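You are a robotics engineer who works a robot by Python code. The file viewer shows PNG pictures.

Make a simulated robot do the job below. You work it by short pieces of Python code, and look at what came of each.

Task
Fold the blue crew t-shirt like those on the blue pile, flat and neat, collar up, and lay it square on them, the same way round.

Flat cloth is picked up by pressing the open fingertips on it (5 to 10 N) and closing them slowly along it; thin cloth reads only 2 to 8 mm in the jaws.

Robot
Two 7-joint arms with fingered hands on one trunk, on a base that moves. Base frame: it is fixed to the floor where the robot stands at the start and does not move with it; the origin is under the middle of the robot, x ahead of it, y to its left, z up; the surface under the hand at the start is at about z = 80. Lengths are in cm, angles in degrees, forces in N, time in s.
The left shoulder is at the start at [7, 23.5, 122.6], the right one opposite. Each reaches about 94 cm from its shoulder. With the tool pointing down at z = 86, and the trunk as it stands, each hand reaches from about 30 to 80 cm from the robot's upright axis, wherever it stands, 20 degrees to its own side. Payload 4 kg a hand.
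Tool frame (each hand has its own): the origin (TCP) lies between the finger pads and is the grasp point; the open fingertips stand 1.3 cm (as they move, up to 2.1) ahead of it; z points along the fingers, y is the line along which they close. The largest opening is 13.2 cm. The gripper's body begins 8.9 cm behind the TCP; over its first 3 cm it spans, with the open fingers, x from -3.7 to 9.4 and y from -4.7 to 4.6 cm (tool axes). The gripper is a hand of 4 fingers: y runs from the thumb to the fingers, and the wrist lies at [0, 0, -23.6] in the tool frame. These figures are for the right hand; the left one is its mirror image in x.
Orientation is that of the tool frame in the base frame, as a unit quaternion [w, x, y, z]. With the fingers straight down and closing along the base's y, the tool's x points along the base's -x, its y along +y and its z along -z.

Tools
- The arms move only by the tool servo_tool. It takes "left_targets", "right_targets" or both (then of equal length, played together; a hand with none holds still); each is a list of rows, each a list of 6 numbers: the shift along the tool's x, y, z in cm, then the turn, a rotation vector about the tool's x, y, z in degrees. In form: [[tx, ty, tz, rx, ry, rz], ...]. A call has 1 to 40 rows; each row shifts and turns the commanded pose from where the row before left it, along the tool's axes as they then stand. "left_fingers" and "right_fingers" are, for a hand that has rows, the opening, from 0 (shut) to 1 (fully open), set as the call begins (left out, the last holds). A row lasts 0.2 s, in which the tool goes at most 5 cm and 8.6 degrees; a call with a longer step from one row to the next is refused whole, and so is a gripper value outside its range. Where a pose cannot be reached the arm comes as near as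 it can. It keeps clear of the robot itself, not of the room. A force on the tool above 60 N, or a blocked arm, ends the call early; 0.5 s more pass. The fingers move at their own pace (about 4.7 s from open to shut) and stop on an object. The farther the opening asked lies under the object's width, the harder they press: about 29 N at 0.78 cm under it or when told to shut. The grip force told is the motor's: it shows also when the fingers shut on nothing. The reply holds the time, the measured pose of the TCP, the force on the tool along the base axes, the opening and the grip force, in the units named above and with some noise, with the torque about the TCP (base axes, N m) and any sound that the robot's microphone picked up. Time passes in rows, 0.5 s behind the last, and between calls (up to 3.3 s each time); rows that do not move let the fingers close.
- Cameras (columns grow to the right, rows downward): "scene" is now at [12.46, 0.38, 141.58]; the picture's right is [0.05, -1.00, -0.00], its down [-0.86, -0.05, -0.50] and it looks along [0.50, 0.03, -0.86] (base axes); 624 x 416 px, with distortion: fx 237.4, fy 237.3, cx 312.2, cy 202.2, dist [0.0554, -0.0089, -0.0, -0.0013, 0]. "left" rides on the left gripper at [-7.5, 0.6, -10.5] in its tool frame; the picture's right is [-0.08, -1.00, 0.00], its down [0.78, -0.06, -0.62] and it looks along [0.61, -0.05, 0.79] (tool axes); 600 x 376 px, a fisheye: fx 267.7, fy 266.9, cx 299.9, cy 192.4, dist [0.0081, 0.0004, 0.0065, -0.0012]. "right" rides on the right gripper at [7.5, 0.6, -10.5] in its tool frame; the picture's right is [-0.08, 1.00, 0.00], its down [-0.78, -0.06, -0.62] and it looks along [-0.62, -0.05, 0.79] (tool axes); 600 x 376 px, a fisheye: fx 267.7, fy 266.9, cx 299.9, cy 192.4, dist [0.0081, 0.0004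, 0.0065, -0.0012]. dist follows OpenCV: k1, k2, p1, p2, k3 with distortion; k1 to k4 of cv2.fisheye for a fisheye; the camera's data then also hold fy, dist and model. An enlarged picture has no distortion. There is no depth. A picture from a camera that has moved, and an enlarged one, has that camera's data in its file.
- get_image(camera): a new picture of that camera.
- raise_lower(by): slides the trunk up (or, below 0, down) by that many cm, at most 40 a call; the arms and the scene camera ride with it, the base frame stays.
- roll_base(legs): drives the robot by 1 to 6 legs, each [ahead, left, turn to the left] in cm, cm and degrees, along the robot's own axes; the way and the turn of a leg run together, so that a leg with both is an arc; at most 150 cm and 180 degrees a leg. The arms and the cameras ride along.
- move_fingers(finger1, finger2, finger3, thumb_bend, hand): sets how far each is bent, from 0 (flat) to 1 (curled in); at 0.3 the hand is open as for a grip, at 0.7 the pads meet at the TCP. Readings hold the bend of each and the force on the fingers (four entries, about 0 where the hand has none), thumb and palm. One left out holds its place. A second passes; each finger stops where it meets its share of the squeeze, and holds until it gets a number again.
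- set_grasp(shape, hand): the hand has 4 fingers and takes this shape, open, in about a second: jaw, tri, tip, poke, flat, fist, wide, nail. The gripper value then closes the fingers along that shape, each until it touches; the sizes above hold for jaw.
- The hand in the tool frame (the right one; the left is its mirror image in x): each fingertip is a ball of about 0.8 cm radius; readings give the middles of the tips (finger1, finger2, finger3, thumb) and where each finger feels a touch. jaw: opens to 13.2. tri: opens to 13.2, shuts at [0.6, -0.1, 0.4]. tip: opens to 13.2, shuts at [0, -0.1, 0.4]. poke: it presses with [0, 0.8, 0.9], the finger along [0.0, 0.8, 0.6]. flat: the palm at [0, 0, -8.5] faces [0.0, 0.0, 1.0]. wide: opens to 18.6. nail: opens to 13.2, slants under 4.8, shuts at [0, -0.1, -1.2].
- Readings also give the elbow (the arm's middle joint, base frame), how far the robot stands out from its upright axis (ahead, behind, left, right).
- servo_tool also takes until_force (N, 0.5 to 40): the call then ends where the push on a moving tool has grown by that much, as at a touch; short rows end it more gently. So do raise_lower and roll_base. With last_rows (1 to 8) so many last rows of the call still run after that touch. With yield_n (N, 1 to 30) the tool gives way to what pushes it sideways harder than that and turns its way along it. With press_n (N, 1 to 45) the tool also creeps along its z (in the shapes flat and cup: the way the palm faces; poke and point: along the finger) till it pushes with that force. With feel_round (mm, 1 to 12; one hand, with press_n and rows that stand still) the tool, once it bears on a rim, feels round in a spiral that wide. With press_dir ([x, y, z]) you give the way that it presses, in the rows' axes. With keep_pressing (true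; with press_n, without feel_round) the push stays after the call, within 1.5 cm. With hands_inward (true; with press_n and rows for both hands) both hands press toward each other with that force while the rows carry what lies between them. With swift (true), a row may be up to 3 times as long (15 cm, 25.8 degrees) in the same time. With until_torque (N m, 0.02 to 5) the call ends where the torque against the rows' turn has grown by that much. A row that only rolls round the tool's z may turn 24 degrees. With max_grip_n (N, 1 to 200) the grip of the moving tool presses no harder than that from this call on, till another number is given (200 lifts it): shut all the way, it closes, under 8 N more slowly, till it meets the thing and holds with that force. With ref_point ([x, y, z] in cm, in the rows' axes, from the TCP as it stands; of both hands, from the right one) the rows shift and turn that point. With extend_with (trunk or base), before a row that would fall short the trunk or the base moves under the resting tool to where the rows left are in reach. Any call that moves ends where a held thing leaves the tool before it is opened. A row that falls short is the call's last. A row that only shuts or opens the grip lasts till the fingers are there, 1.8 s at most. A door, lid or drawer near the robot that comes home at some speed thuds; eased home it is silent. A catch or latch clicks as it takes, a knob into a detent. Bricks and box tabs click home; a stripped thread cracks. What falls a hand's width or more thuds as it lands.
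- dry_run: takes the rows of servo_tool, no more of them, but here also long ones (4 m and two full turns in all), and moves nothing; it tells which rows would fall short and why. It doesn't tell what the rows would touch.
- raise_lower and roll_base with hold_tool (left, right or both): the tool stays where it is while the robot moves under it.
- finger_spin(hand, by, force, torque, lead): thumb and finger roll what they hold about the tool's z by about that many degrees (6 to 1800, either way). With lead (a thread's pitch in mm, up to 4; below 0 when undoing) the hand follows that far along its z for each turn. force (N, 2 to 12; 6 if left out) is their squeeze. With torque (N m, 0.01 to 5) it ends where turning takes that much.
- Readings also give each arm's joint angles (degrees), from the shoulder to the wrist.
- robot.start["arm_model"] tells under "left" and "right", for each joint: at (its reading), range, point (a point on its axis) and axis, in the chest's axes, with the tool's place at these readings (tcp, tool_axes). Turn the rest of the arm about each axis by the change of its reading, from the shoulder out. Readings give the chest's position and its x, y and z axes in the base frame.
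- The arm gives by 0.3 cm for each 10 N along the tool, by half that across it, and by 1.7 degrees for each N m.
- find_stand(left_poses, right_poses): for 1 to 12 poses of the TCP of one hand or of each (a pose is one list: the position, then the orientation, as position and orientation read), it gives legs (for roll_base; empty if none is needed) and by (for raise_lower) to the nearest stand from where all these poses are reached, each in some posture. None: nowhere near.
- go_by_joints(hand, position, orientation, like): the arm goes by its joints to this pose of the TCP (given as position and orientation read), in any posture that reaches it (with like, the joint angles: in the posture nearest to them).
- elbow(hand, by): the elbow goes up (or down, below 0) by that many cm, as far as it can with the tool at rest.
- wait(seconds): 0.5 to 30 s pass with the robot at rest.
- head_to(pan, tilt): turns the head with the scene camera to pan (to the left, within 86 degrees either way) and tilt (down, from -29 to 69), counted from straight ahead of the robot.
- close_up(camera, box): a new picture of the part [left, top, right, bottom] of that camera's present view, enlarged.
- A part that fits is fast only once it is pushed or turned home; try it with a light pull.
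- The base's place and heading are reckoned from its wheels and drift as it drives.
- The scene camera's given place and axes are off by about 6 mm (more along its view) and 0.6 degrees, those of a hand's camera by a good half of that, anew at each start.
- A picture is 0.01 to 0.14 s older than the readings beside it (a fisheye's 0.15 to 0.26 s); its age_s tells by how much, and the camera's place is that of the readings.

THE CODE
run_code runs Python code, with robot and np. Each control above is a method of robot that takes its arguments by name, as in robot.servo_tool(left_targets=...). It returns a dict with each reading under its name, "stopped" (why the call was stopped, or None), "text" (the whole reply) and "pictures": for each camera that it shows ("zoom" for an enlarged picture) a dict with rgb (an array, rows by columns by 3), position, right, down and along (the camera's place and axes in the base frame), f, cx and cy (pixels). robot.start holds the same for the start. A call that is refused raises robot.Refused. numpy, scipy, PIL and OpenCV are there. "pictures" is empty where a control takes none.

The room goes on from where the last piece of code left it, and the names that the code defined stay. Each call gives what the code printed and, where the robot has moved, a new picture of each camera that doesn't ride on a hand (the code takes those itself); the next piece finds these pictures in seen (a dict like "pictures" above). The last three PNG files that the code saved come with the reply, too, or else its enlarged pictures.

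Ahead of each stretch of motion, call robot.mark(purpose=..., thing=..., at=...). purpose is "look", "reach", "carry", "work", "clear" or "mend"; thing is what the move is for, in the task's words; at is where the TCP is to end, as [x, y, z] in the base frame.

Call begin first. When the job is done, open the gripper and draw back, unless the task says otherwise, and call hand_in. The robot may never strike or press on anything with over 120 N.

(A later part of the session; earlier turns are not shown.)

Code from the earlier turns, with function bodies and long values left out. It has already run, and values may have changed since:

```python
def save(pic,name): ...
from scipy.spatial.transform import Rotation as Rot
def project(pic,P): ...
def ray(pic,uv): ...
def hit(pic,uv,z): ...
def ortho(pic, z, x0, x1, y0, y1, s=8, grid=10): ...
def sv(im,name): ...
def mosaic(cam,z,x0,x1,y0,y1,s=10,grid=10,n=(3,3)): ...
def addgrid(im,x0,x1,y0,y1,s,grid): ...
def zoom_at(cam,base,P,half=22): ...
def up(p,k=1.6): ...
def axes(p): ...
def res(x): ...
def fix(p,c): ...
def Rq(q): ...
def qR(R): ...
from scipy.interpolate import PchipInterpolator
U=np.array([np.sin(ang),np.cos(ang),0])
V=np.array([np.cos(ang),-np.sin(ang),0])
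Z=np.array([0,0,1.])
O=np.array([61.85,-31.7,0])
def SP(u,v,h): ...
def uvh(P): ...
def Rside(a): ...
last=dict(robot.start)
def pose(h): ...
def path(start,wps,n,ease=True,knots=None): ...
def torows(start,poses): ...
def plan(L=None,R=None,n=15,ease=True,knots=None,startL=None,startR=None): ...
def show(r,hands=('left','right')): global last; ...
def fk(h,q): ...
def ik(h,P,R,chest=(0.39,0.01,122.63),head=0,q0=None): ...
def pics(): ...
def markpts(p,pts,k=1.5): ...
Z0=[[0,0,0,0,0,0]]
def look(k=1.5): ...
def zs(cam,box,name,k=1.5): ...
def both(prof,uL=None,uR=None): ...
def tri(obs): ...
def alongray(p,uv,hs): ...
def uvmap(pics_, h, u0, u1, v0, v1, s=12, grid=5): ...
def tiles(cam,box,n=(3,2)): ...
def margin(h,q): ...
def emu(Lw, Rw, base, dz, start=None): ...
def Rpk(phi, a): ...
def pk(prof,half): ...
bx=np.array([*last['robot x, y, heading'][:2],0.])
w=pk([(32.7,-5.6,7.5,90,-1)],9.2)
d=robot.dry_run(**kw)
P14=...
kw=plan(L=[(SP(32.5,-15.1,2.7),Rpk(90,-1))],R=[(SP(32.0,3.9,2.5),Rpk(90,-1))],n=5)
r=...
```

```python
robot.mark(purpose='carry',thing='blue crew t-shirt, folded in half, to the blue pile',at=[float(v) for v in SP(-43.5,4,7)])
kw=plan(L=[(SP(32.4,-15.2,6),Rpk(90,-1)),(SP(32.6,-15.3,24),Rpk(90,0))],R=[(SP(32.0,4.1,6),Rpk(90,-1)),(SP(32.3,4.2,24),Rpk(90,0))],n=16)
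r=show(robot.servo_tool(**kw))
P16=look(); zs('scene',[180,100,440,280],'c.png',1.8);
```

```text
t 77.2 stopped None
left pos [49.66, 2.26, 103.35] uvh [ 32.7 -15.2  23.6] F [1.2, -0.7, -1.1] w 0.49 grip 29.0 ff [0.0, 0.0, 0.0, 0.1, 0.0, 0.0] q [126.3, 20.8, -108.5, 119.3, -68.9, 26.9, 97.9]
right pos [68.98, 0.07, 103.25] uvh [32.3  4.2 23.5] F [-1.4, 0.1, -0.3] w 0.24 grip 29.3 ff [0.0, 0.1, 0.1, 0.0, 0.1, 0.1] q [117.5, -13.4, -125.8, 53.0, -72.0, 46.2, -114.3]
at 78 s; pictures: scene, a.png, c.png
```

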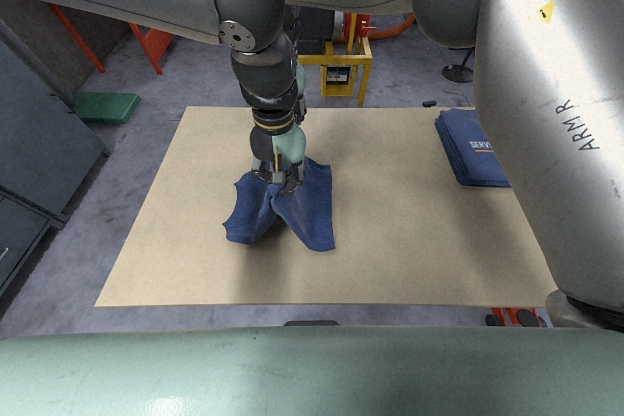

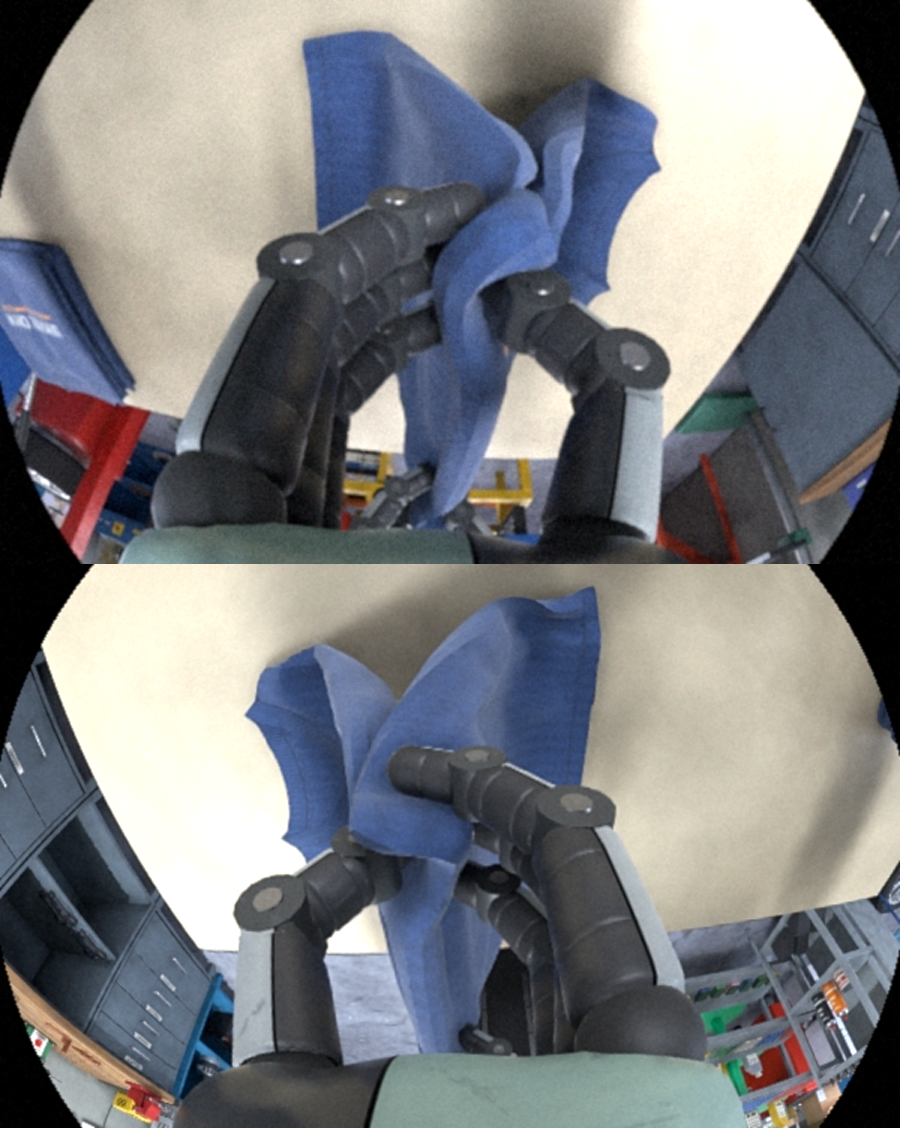

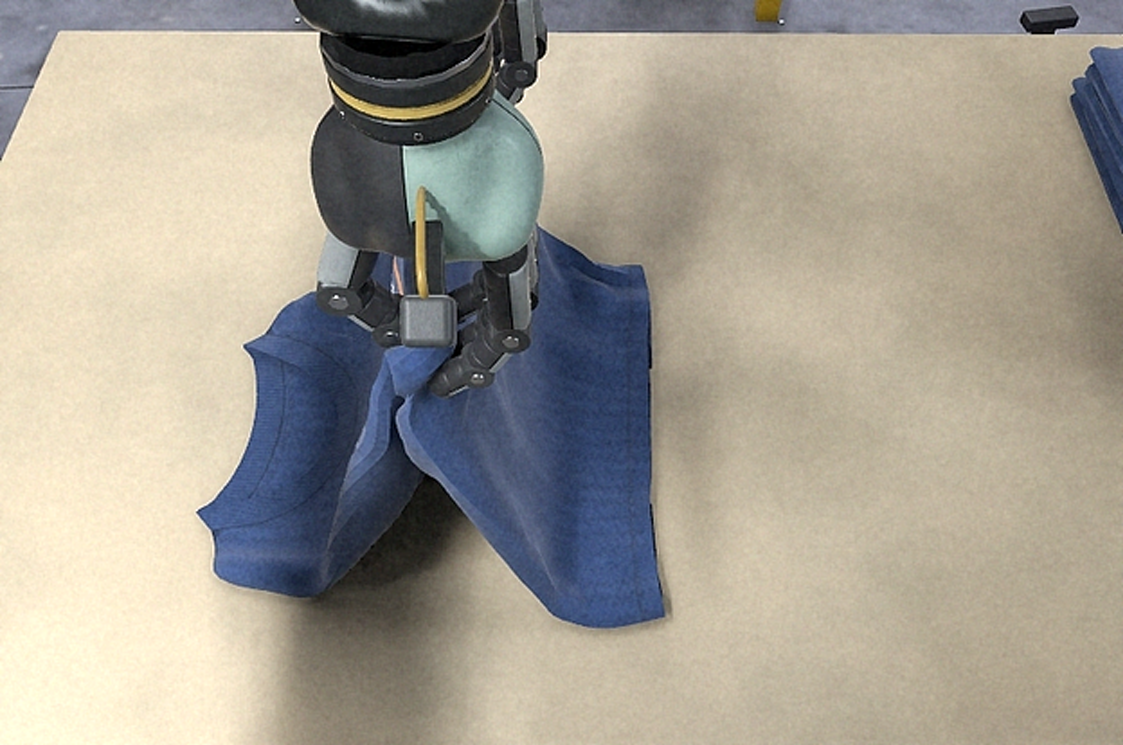

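```python
zs('scene',[225,175,320,260],'a.png',1.6); zs('left',[320,30,460,200],'b.png')
zj=zs('scene',[440,280,570,340],'c.png',1.6)
S=P16['scene']
for z in (10,20,30): print('base front',z,np.round(uvh(hit(S,[[285,322],[336,321]],z)),1).tolist())
for z in (0,5,10): print('jack',z,np.round(uvh(hit(S,[[486,318],[495,326],[545,326]],z)),1).tolist())
```

```text
base front 10 [[40.3, -29.9, -69.7], [15.1, -29.5, -69.7]]
base front 20 [[39.3, -31.0, -59.7], [16.0, -30.6, -59.7]]
base front 30 [[38.3, -32.2, -49.7], [16.9, -31.8, -49.7]]
jack 0 [[-64.9, -25.6, -79.7], [-67.9, -29.2, -79.7], [-92.9, -28.5, -79.7]]
jack 5 [[-61.7, -26.3, -74.7], [-64.6, -29.8, -74.7], [-88.7, -29.1, -74.7]]
jack 10 [[-58.4, -27.0, -69.7], [-61.2, -30.3, -69.7], [-84.4, -29.7, -69.7]]
at 78 s; pictures: a.png, b.png, c.png
```

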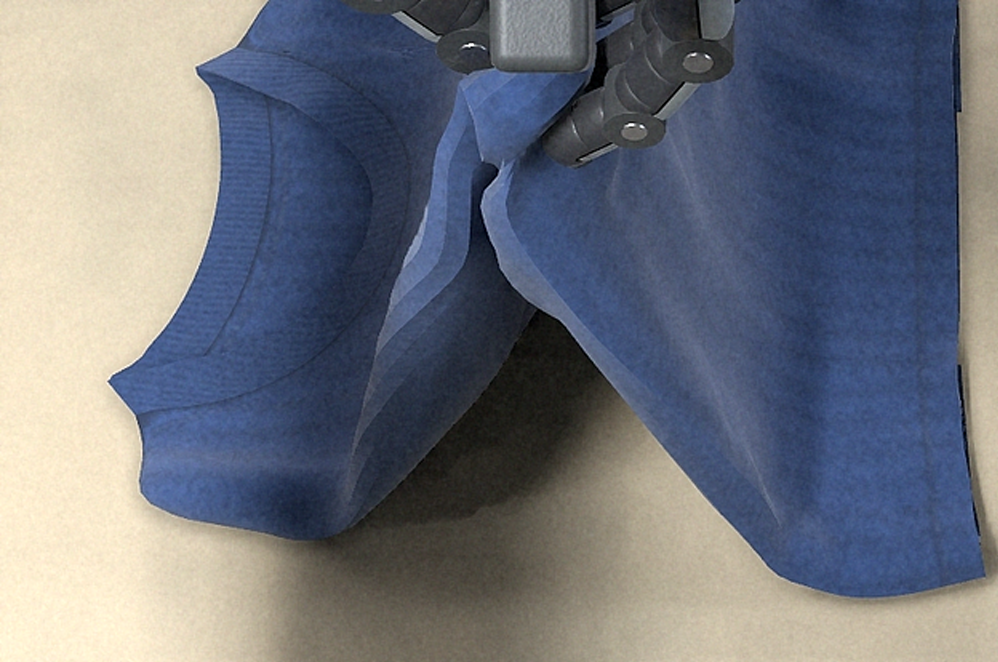

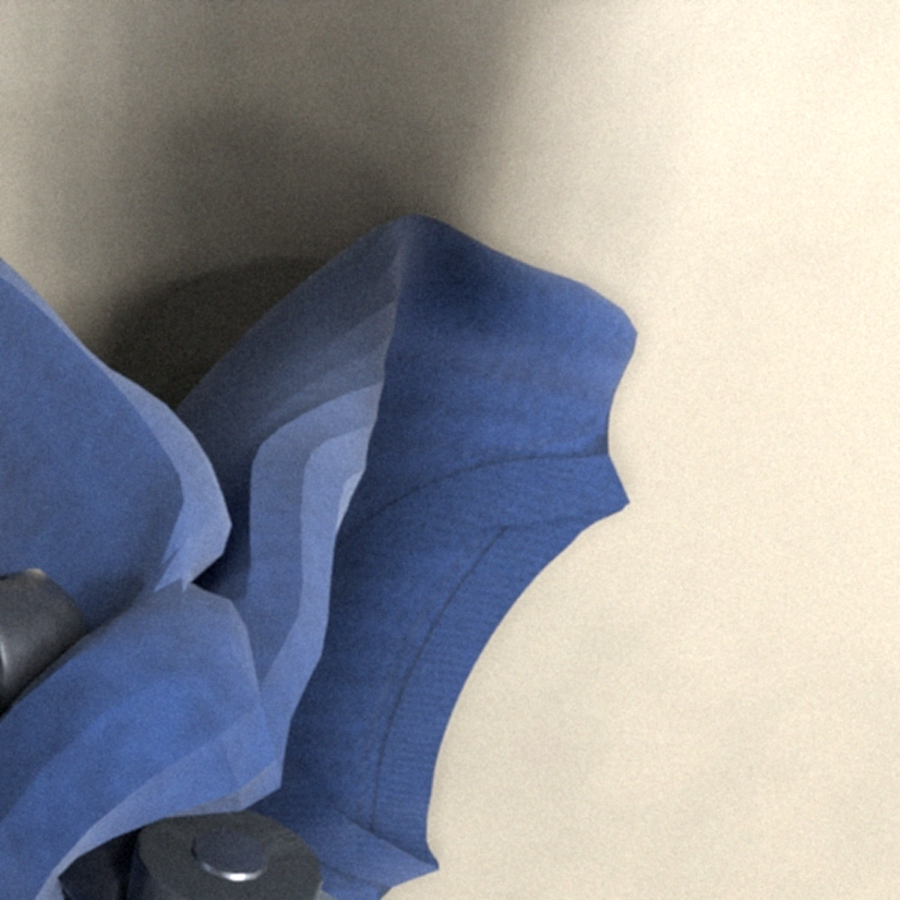

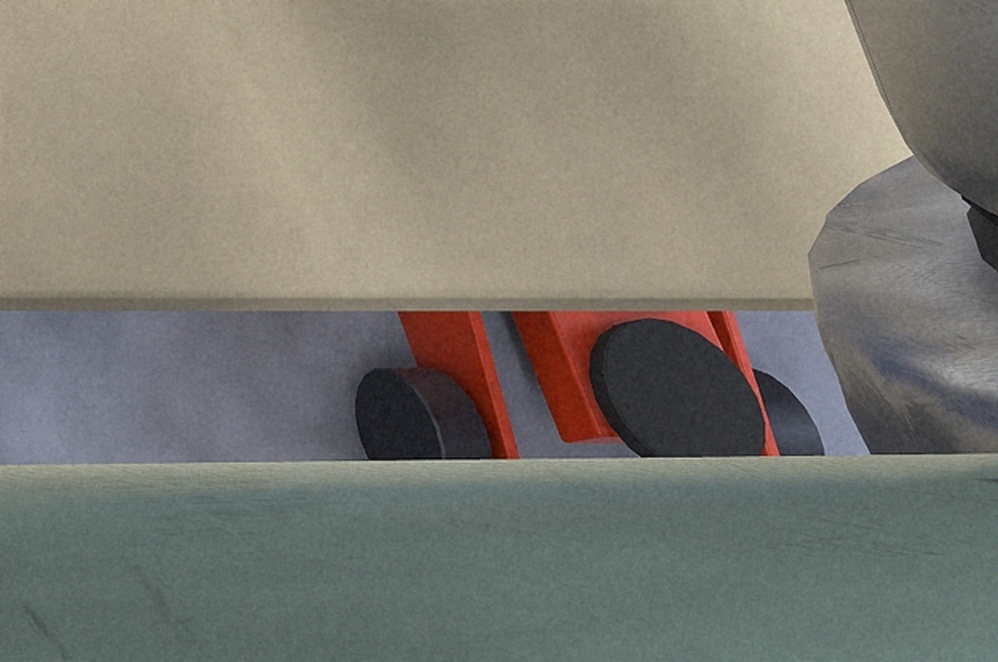

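```python
r=show(robot.raise_lower(by=13))
c=(uvh(r['left_position'])+uvh(r['right_position']))/2; half=np.linalg.norm(np.array(r['left_position'])-r['right_position'])/2
print(c,half)
HALF=9.72
w=pk([(32,-5,39,78,2),(30.5,-3,40,48,14),(28,0,40.5,8,30)],HALF)
kw=plan(**w,n=22)
d=robot.dry_run(**kw); print(d['text'][:200])
P17=look(); zs('scene',[180,90,440,290],'c.png',1.8);
```

```text
t 80.1 stopped None
left pos [49.64, 2.22, 116.19] uvh [ 32.7 -15.2  36.5] F [2.3, -0.5, -1.2] w 0.46 grip 28.7 ff [0.1, 0.0, 0.0, 0.0, 0.0, 0.1] q [126.5, 20.6, -108.7, 119.5, -68.6, 26.9, 98.1]
right pos [69.04, 0.03, 116.15] uvh [32.3  4.3 36.4] F [-2.1, 0.0, -0.6] w 0.24 grip 28.9 ff [0.1, 0.1, 0.0, 0.0, 0.0, 0.1] q [117.5, -13.3, -125.9, 53.2, -71.9, 46.2, -114.2]
[32.46241761 -5.47468429 36.47      ] 9.761630242946106
every row is in reach
left fingertips at the last pose, as now bent (base frame): [[64.3, 8.2, 120.3], [63.9, 5.9, 119.7], [64.2, 3.6, 120.1], [65.6, 5.9, 121.0]]
right fingertips at the last pose, as
at 81 s; pictures: scene, a.png, c.png
```

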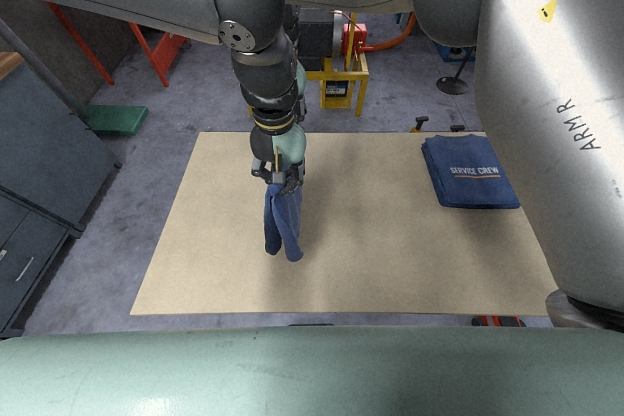

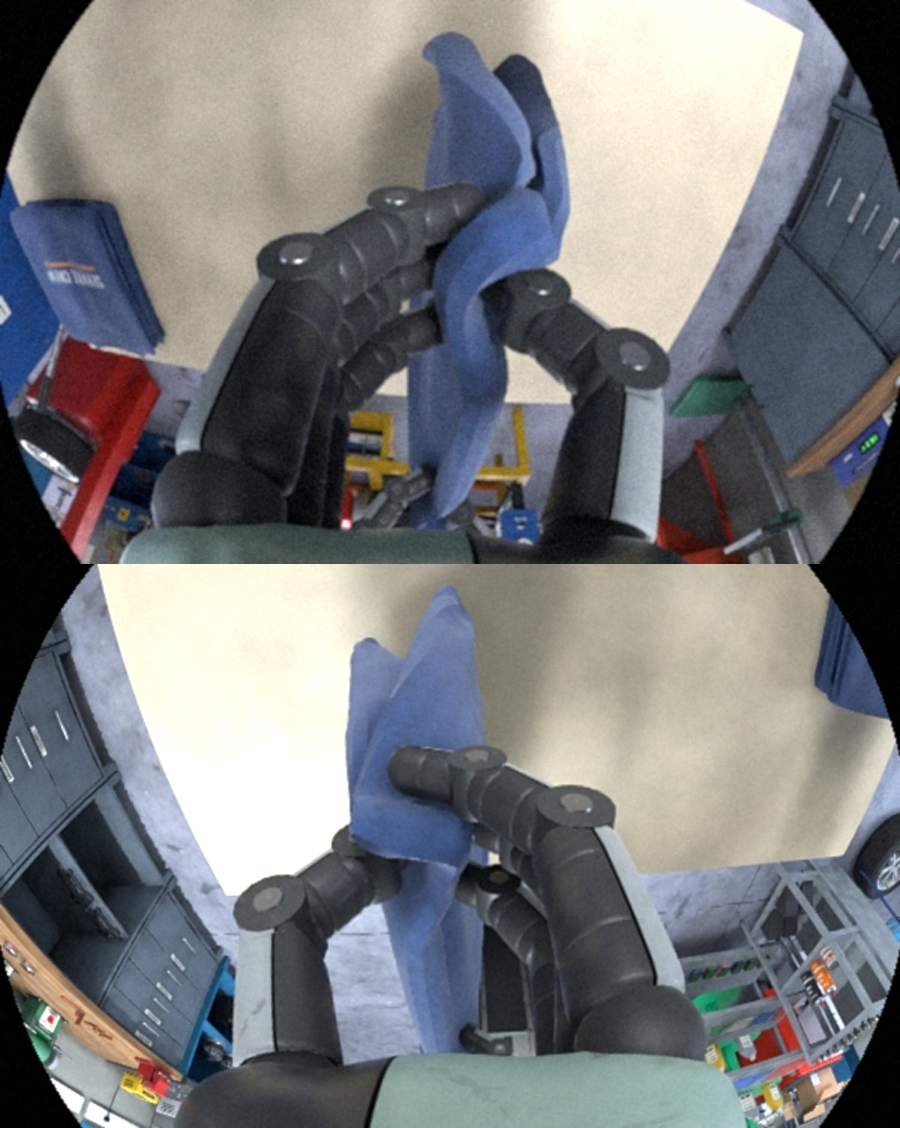

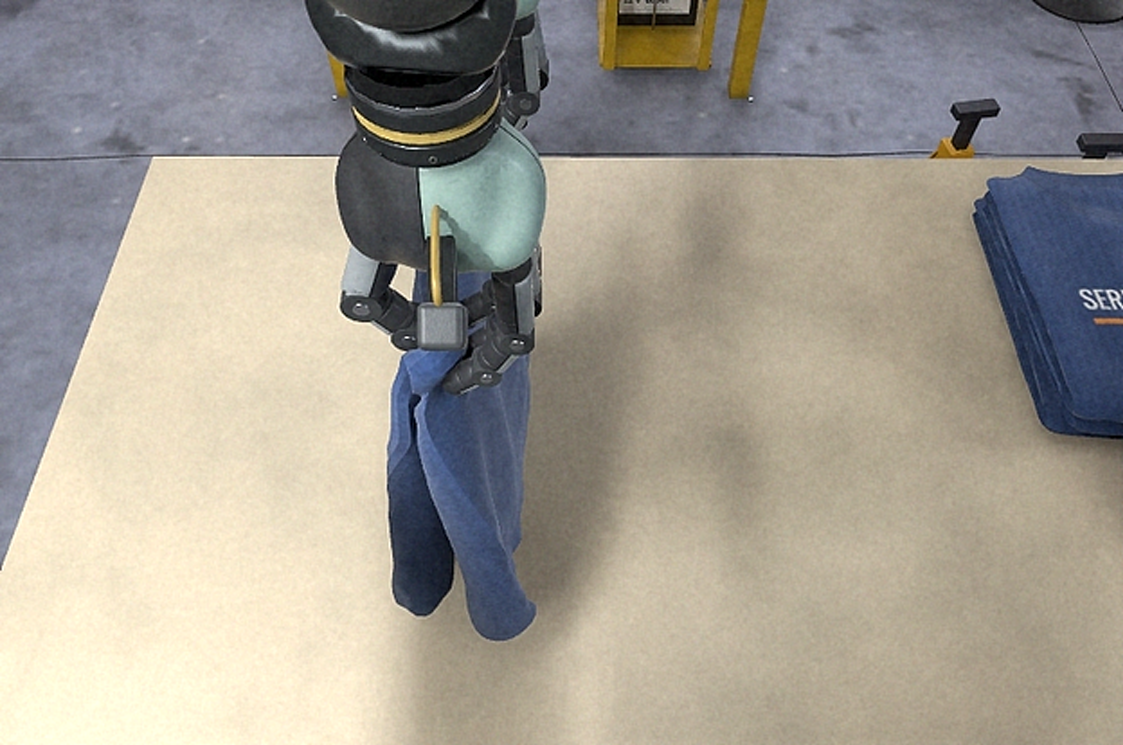

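```python
def state():
    pl,pr=uvh(last['left_position']),uvh(last['right_position']); c=(pl+pr)/2; d=pl-pr
    phi=np.degrees(np.arctan2(-d[1],d[0])); return c,phi,np.linalg.norm(d)/2
def pkplan(s0,prof,n,half=None,knots=None,ease=True):
    half=half or HALF
    A=np.array([s0]+list(prof),float)
    if knots is None:
        dd=np.linalg.norm(np.diff(A,axis=0)*[1,1,1,.3,.2],axis=1)+1e-3; knots=np.r_[0,np.cumsum(dd)]/dd.sum()
    t=np.arange(1,n+1)/n
    if ease: t=0.25*t+0.75*t*t*(3-2*t)
    Q=PchipInterpolator(knots,A)(np.clip(t,0,1)); w=pk([tuple(q) for q in Q],half); out={}
    w0=pk([tuple(s0)],half)
    for h,k in (('left','L'),('right','R')):
        p0,R0_=pose(h); dp=p0-w0[k][0][0]; dr=(R0_*w0[k][0][1].inv()).as_rotvec()
        ps=[(p+dp*(1-f),Rot.from_rotvec(dr*(1-f))*R) for (p,R),f in zip(w[k],np.minimum(1,t*2))]
        out[h+'_targets']=torows((p0,R0_),ps)
    return out
c,phi,half=state(); print(c,phi,half)
kw=pkplan((*c,phi,0),[(31.5,-4.5,39.5,72,4),(29.5,-2,40.5,40,18),(27,2,41,8,36)],22)
d=robot.dry_run(**kw); print(d['text'][:200])
if 'short' not in d['text']:
    r=show(robot.servo_tool(**kw)); print(state())
    P18=look(); zs('scene',[190,40,450,280],'c.png',1.8);
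```

```text
[32.46241761 -5.47468429 36.47      ] 88.75934061765753 9.761630242946104
every row is in reach
left fingertips at the last pose, as now bent (base frame): [[66.2, 7.0, 120.9], [65.9, 4.7, 120.2], [66.1, 2.4, 120.7], [67.5, 4.8, 121.7]]
right fingertips at the last pose, as
t 86.2 stopped None
left pos [65.77, 4.5, 120.88] uvh [36.4  0.6 41.2] F [-0.6, -2.4, -1.2] w 0.35 grip 29.4 ff [0.0, 0.0, 0.0, 0.0, 0.1, 0.0] q [139.0, 14.9, -126.0, 117.7, -59.9, -2.0, 14.1]
right pos [66.74, -14.82, 120.73] uvh [17.3  3.3 41. ] F [0.1, 2.5, -0.8] w 0.19 grip 29.1 ff [0.0, 0.0, 0.0, 0.0, 0.0, 0.0] q [118.0, 32.2, -103.2, 114.3, -71.6, -12.4, -16.3]
(array([26.83000846,  1.9814821 , 41.105     ]), np.float64(8.07423800174197), np.float64(9.67245832247418))
at 87 s; pictures: scene, a.png, c.png
```

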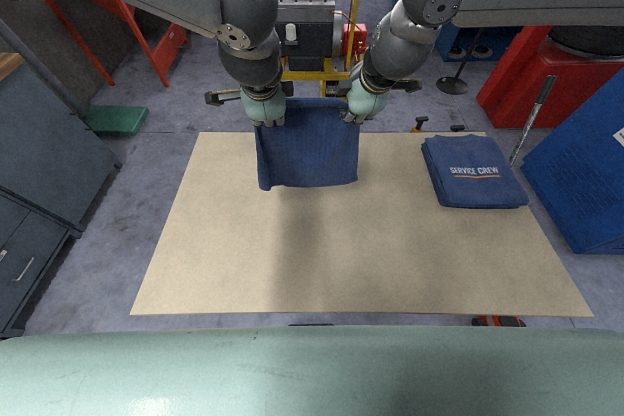

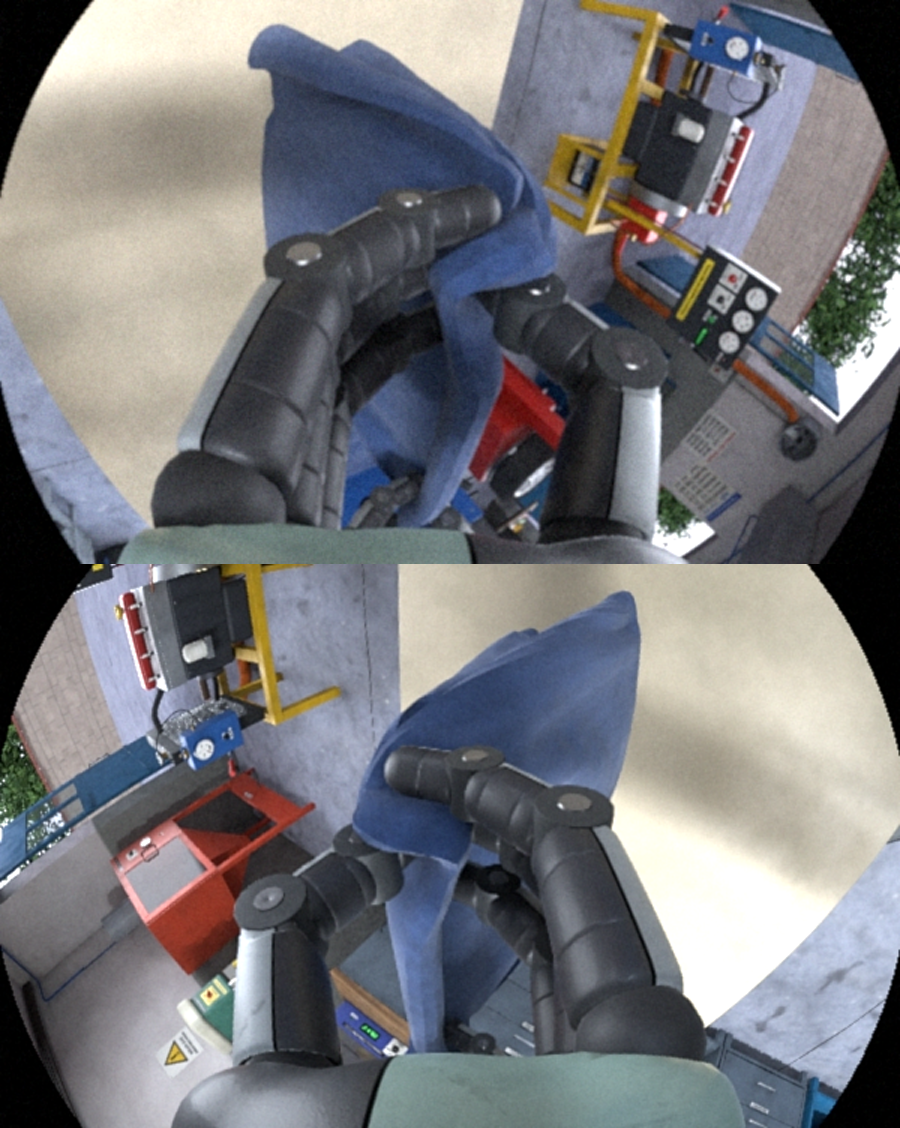

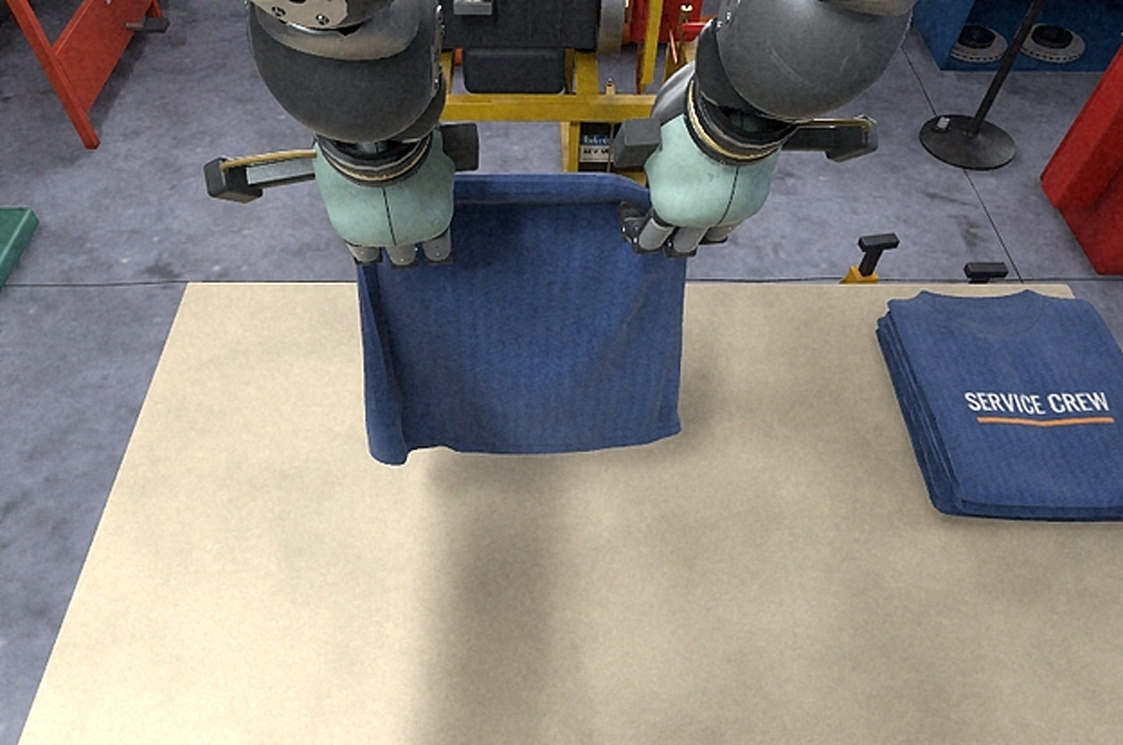

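```python
za=zs('scene',[240,110,380,200],'a.png',1.8); zb=zs('left',[150,5,370,170],'b.png'); zc=zs('right',[230,5,450,170],'c.png')
print('hemL',np.round(uvh(tri([(P18['scene'],[269,190]),(P18['left'],np.array([250,66])/1.5)])[0]),1), 'hemR',np.round(uvh(tri([(P18['scene'],[357,179]),(P18['right'],np.array([630,594-564])/1.5)])[0]),1))
```

```text
hemL [40.5 -0.9 14.5] hemR [11.2  5.9 11.2]
at 87 s; pictures: a.png, b.png, c.png
```

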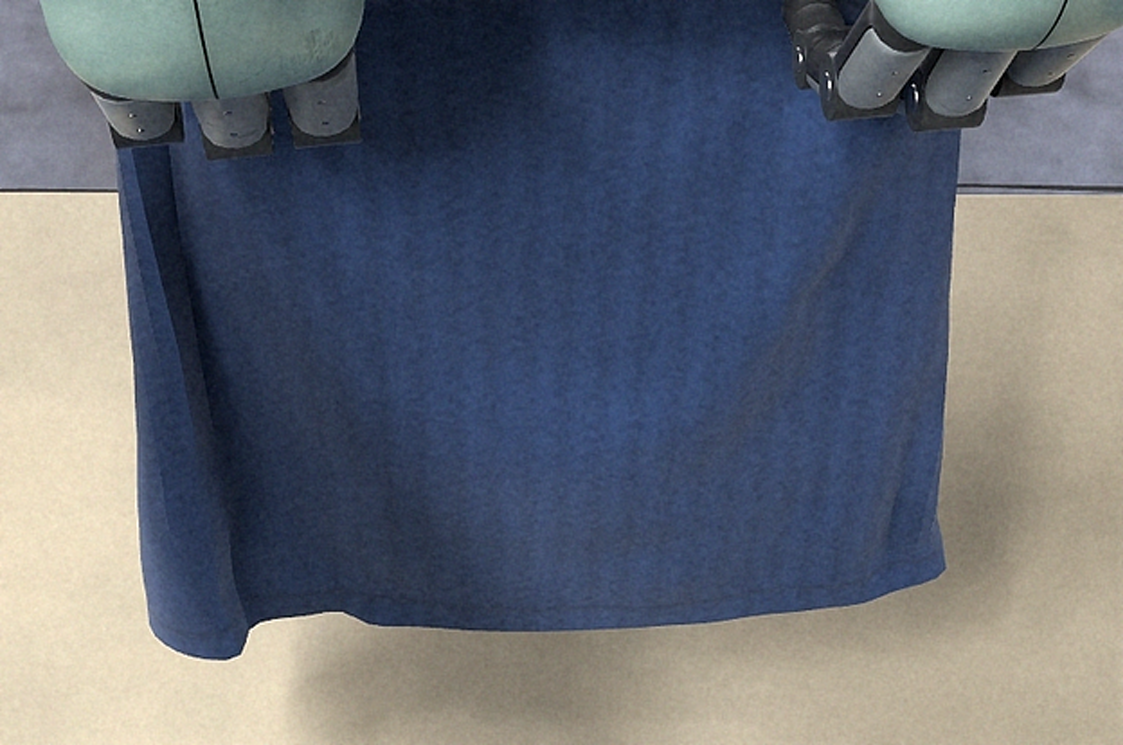

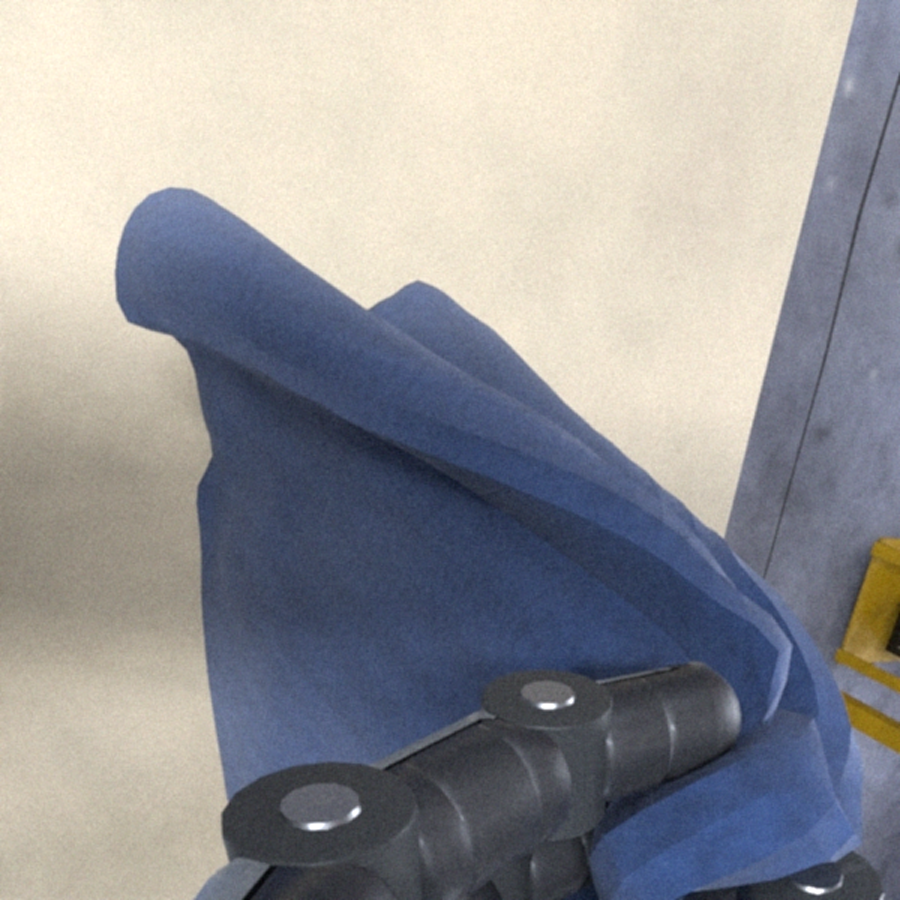

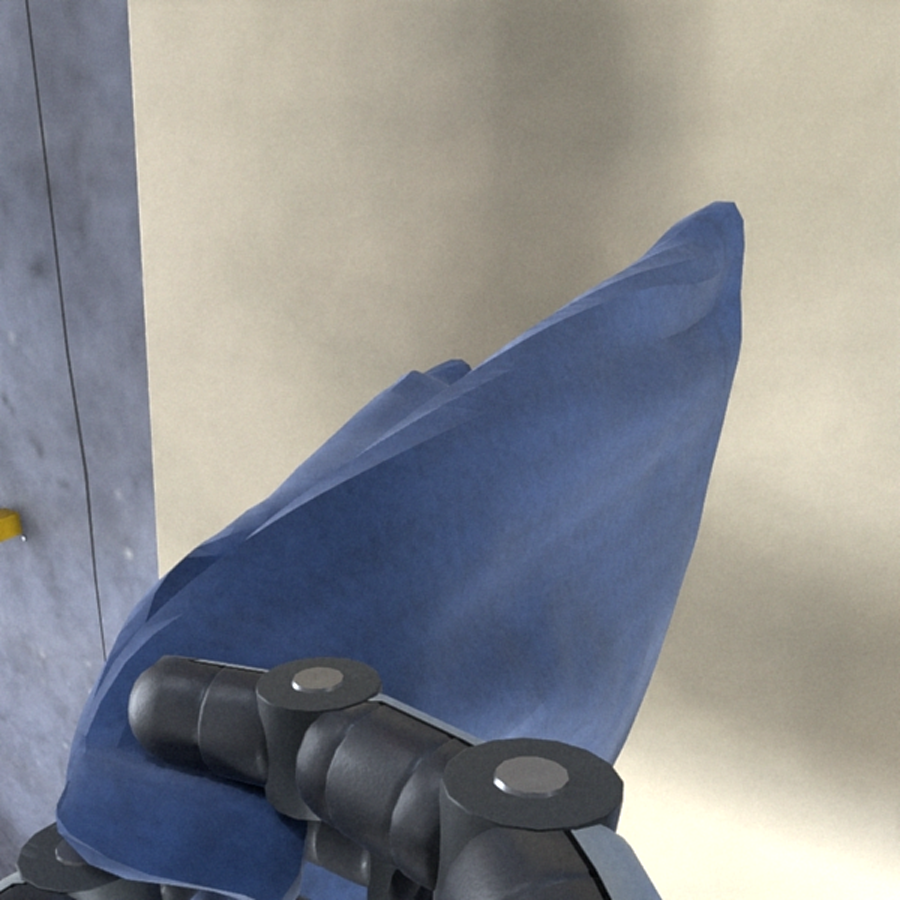

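```python
print('jack handle top',np.round(uvh(tri([(P18['scene'],[552,78]),(P14['scene'],[581,43])])[0]),1))
r=show(robot.roll_base(legs=[[3,-49.2,-8]])); print(r['robot x, y, heading'],np.round(uvh([*r['robot x, y, heading'][:2],0]),1),state())
P19=look(); zs('scene',[190,40,450,280],'c.png',1.8);
```

```text
jack handle top [-75.9  58.6  14.1]
t 90.7 stopped None
left pos [60.39, -54.39, 120.86] uvh [-22.7   0.6  41.2] F [-1.0, -2.4, -1.5] w 0.35 grip 29.2 ff [0.0, 0.0, 0.1, 0.0, 0.0, 0.0] q [139.0, 15.0, -126.1, 117.6, -59.9, -2.0, 14.3]
right pos [58.41, -73.66, 120.71] uvh [-42.1   0.4  41. ] F [0.3, 2.8, -0.9] w 0.19 grip 28.9 ff [0.0, 0.1, 0.0, 0.0, 0.1, 0.0] q [118.0, 32.2, -103.2, 114.4, -71.7, -12.4, -16.2]
[1.66, -49.59, -13.9] [-23.3 -58.3 -79.7] (array([-32.41401301,   0.48978138,  41.085     ]), np.float64(-0.6665757146553427), np.float64(9.686018273779993))
at 92 s; pictures: scene, a.png, c.png
```

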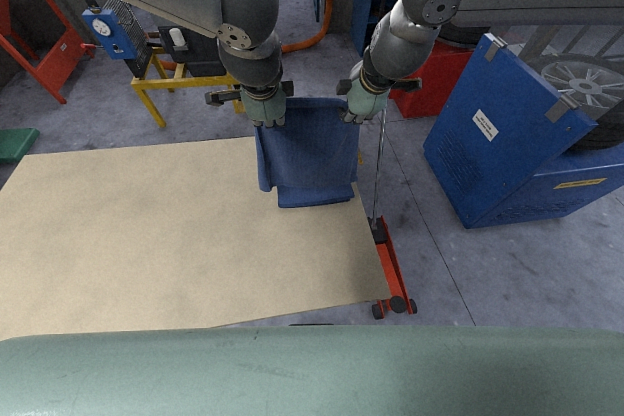

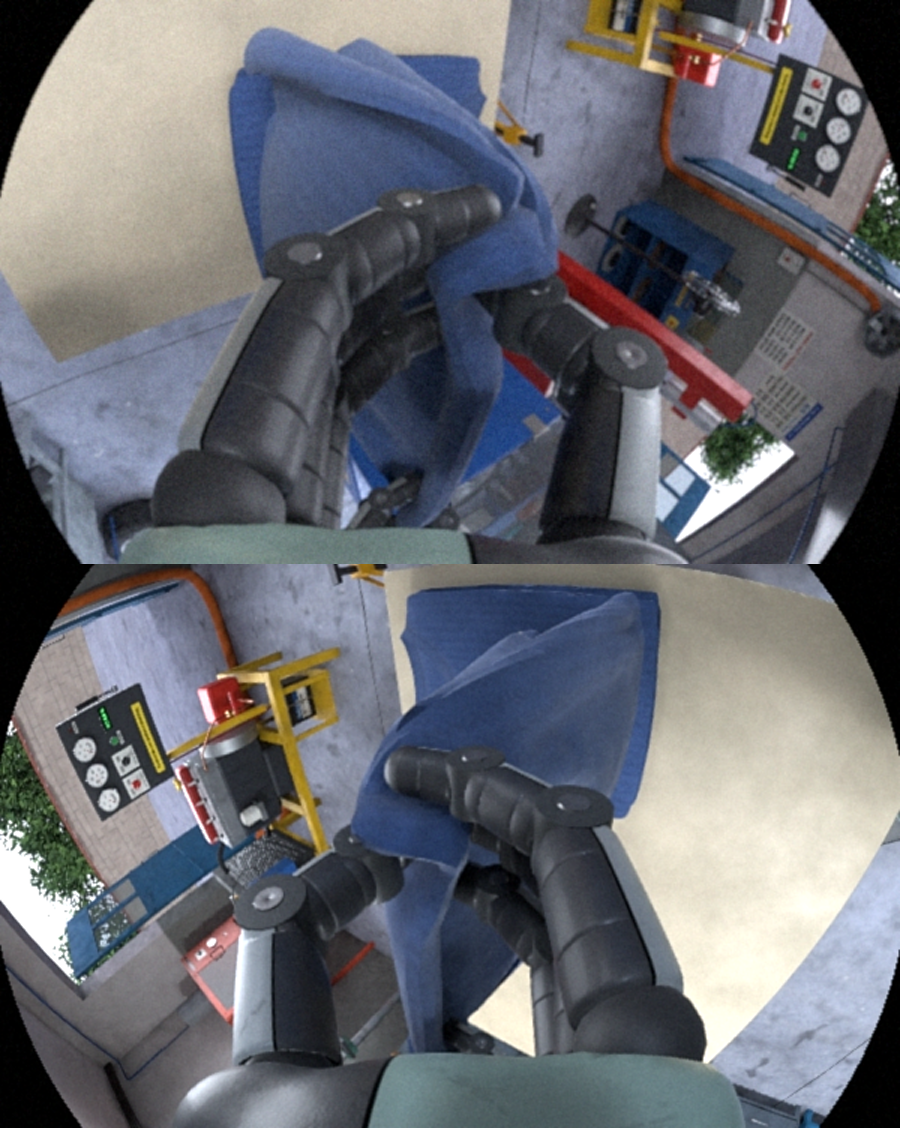

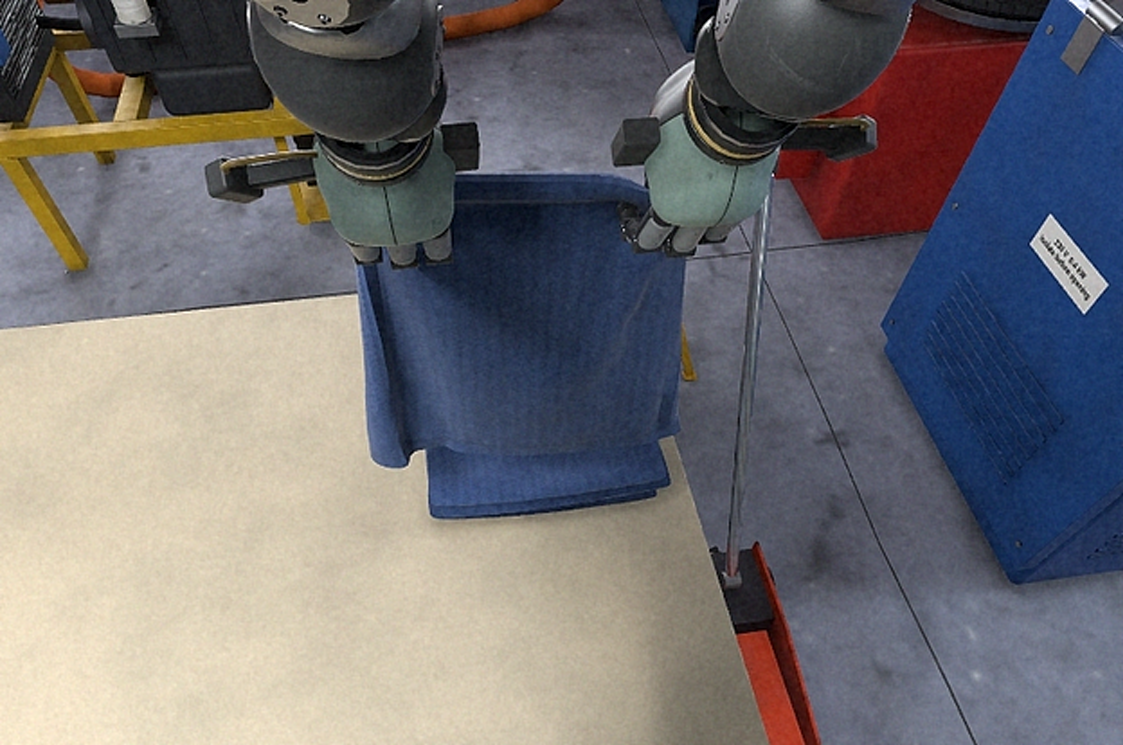

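```python
print(state(), last['robot x, y, heading'])
TS=tiles('scene',[250,150,380,230],n=(1,1)); TL=tiles('left',[140,10,350,200],n=(2,2)); TR=tiles('right',[250,5,460,190],n=(2,2))
sv(np.hstack([uvmap(T_,4.3,-55,-12,-8,42,s=12) for T_ in (TS,TL,TR)]),'a.png')
zs('scene',[262,175,372,220],'b.png',1.8);
```

```text
(array([-32.41401301,   0.48978138,  41.085     ]), np.float64(-0.6665757146553427), np.float64(9.686018273779993)) [1.66, -49.59, -13.9]
at 92 s; pictures: a.png, b.png
```

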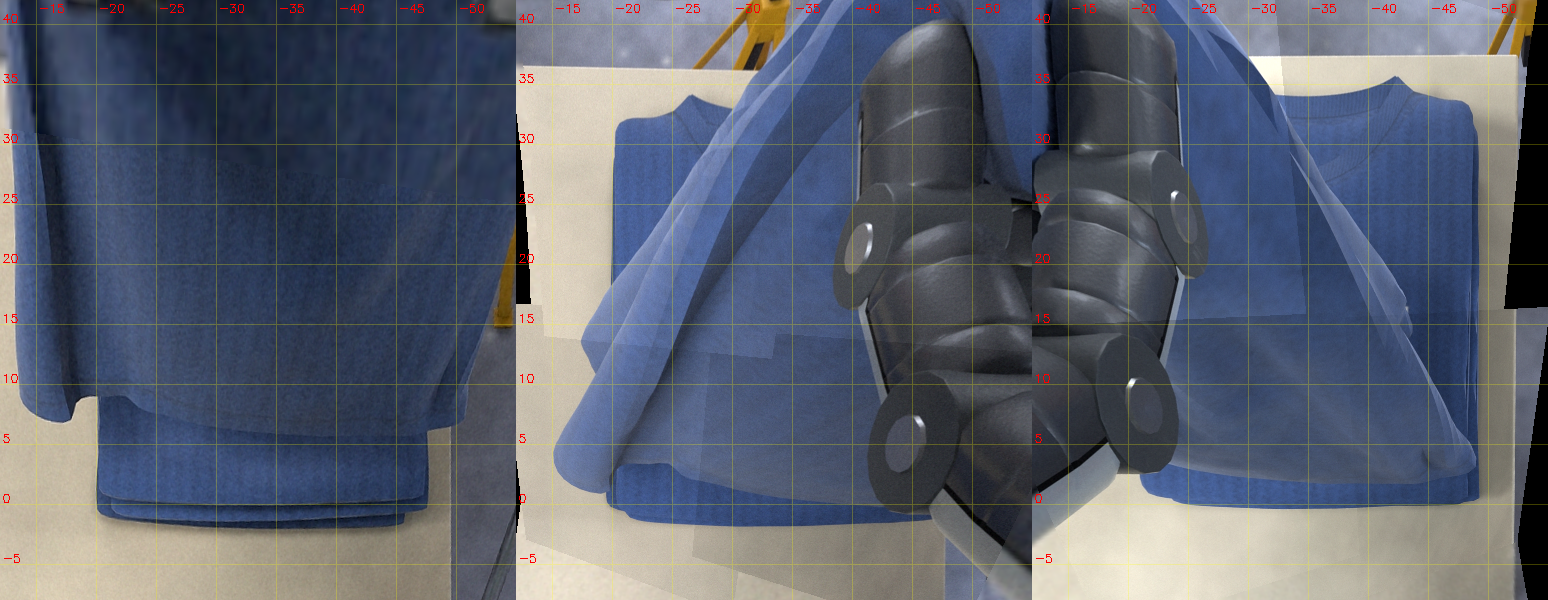

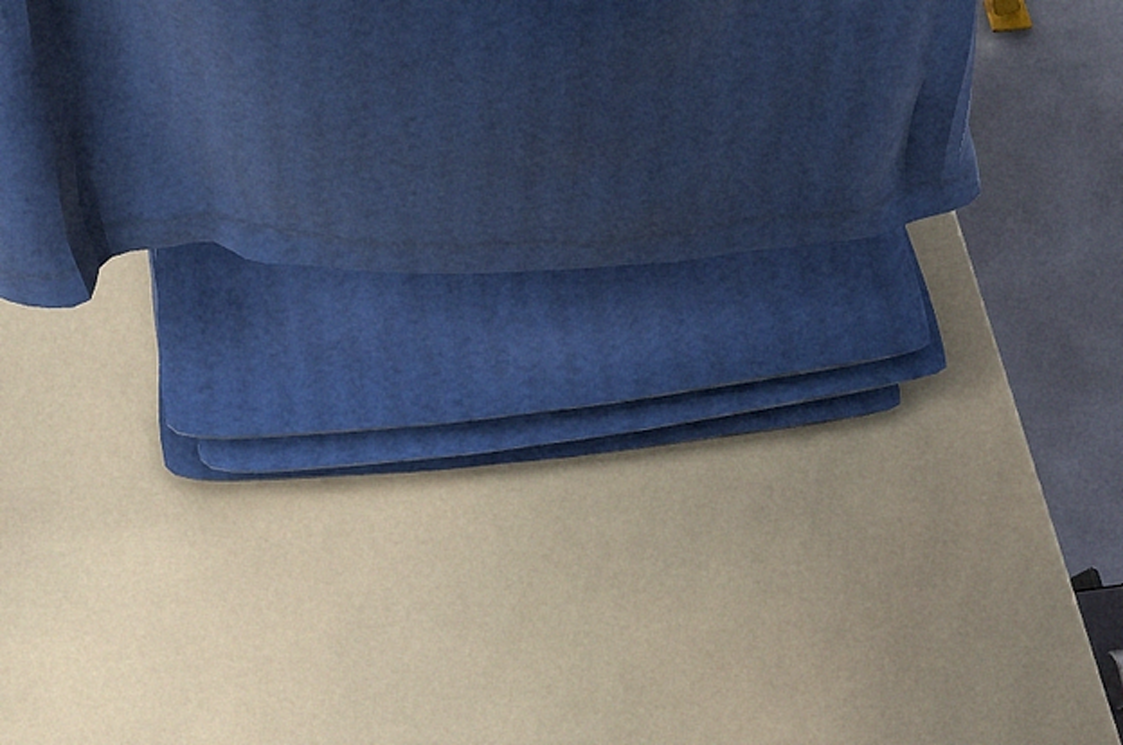

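```python
HALF=9.63; UC=-34.7
c,phi,half=state()
robot.mark(purpose='carry',thing='folded blue crew t-shirt onto the blue pile',at=[float(v) for v in SP(UC-HALF,3.5,7.2)])
kw1=pkplan((*c,phi,36),[(-34,20,40.7,0,46),(UC,35,39,0,53)],20)
d=robot.dry_run(**kw1); print(d['text'][:300])
w=pk([(UC,35,39,0,53),(UC,33.3,35,0,53),(UC,25,27,0,54),(UC,15,17.3,0,55),(UC,3.5,7.2,0,55),(UC,-4,7.5,0,50),(UC,-8,15,0,40)],HALF)
print(emu(w['L'],w['R'],(0,0,0),0))
if 'short' not in d['text']:
    r=show(robot.servo_tool(**kw1)); print(state())
    P20=look(); zs('scene',[240,40,420,220],'c.png',1.8);
```

```text
right hand would fall short: row 20 (row 20: joint 3 at its end (1 is at the shoulder); short by 0.8 cm and 0.0 degrees; another posture of the arm reaches the last pose; with extend_with the robot looks for a place from which the rows are in reach)
left fingertips at the last pose, as now bent (bas
right hand would fall short: row 1 (row 1: joint 3 at its end (1 is at the shoulder); short by 0.8 cm and 0.0 degrees; a
at 92 s; pictures: scene
```

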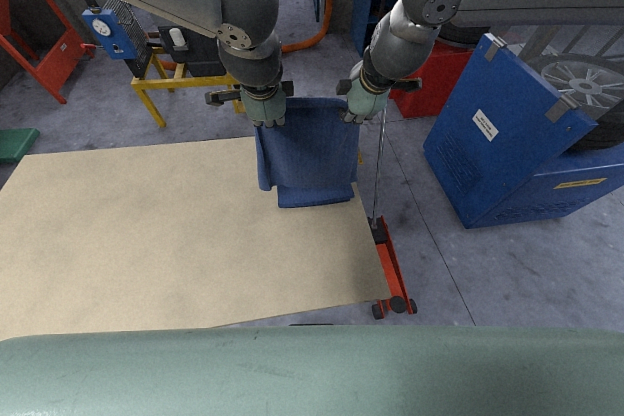

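```python
kw1=pkplan((*c,phi,36),[(-34,20,40.7,0,48),(UC,34.3,38.8,0,57)],20)
d=robot.dry_run(**kw1); print(d['text'][:200])
w=pk([(UC,34.3,38.8,0,57),(UC,33,35,0,57),(UC,25,27,0,56),(UC,15,17.3,0,55),(UC,3.5,7.2,0,55),(UC,-4,7.5,0,50),(UC,-8,15,0,40)],HALF)
e=emu(w['L'],w['R'],(0,0,0),0); print(e)
if 'short' not in d['text'] and 'short' not in e:
    r=show(robot.servo_tool(**kw1)); print(state())
    P20=look(); zs('scene',[240,40,420,220],'c.png',1.8);
```

```text
every row is in reach
left fingertips at the last pose, as now bent (base frame): [[94.5, -57.4, 119.2], [94.0, -59.7, 118.0], [93.9, -62.0, 118.5], [94.8, -59.8, 119.8]]
right fingertips at the last 
every row is in reach
t 96.4 stopped None
left pos [93.8, -59.68, 118.38] uvh [-25.   34.4  38.7] F [-1.2, -1.8, -1.0] w 0.35 grip 29.0 ff [0.0, 0.1, 0.0, 0.0, 0.1, 0.1] q [102.9, 2.4, -125.1, 43.9, -41.0, -13.7, -33.3]
right pos [92.38, -78.54, 118.33] uvh [-43.9  34.6  38.6] F [0.0, 2.6, -0.7] w 0.16 grip 29.0 ff [0.0, 0.1, 0.0, 0.1, 0.1, 0.0] q [95.1, -1.1, -113.0, 25.9, -31.9, -1.8, -61.1]
(array([-34.42467355,  34.50199344,  38.655     ]), np.float64(0.8942317565426109), np.float64(9.456723798440981))
at 97 s; pictures: scene, a.png, c.png
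```

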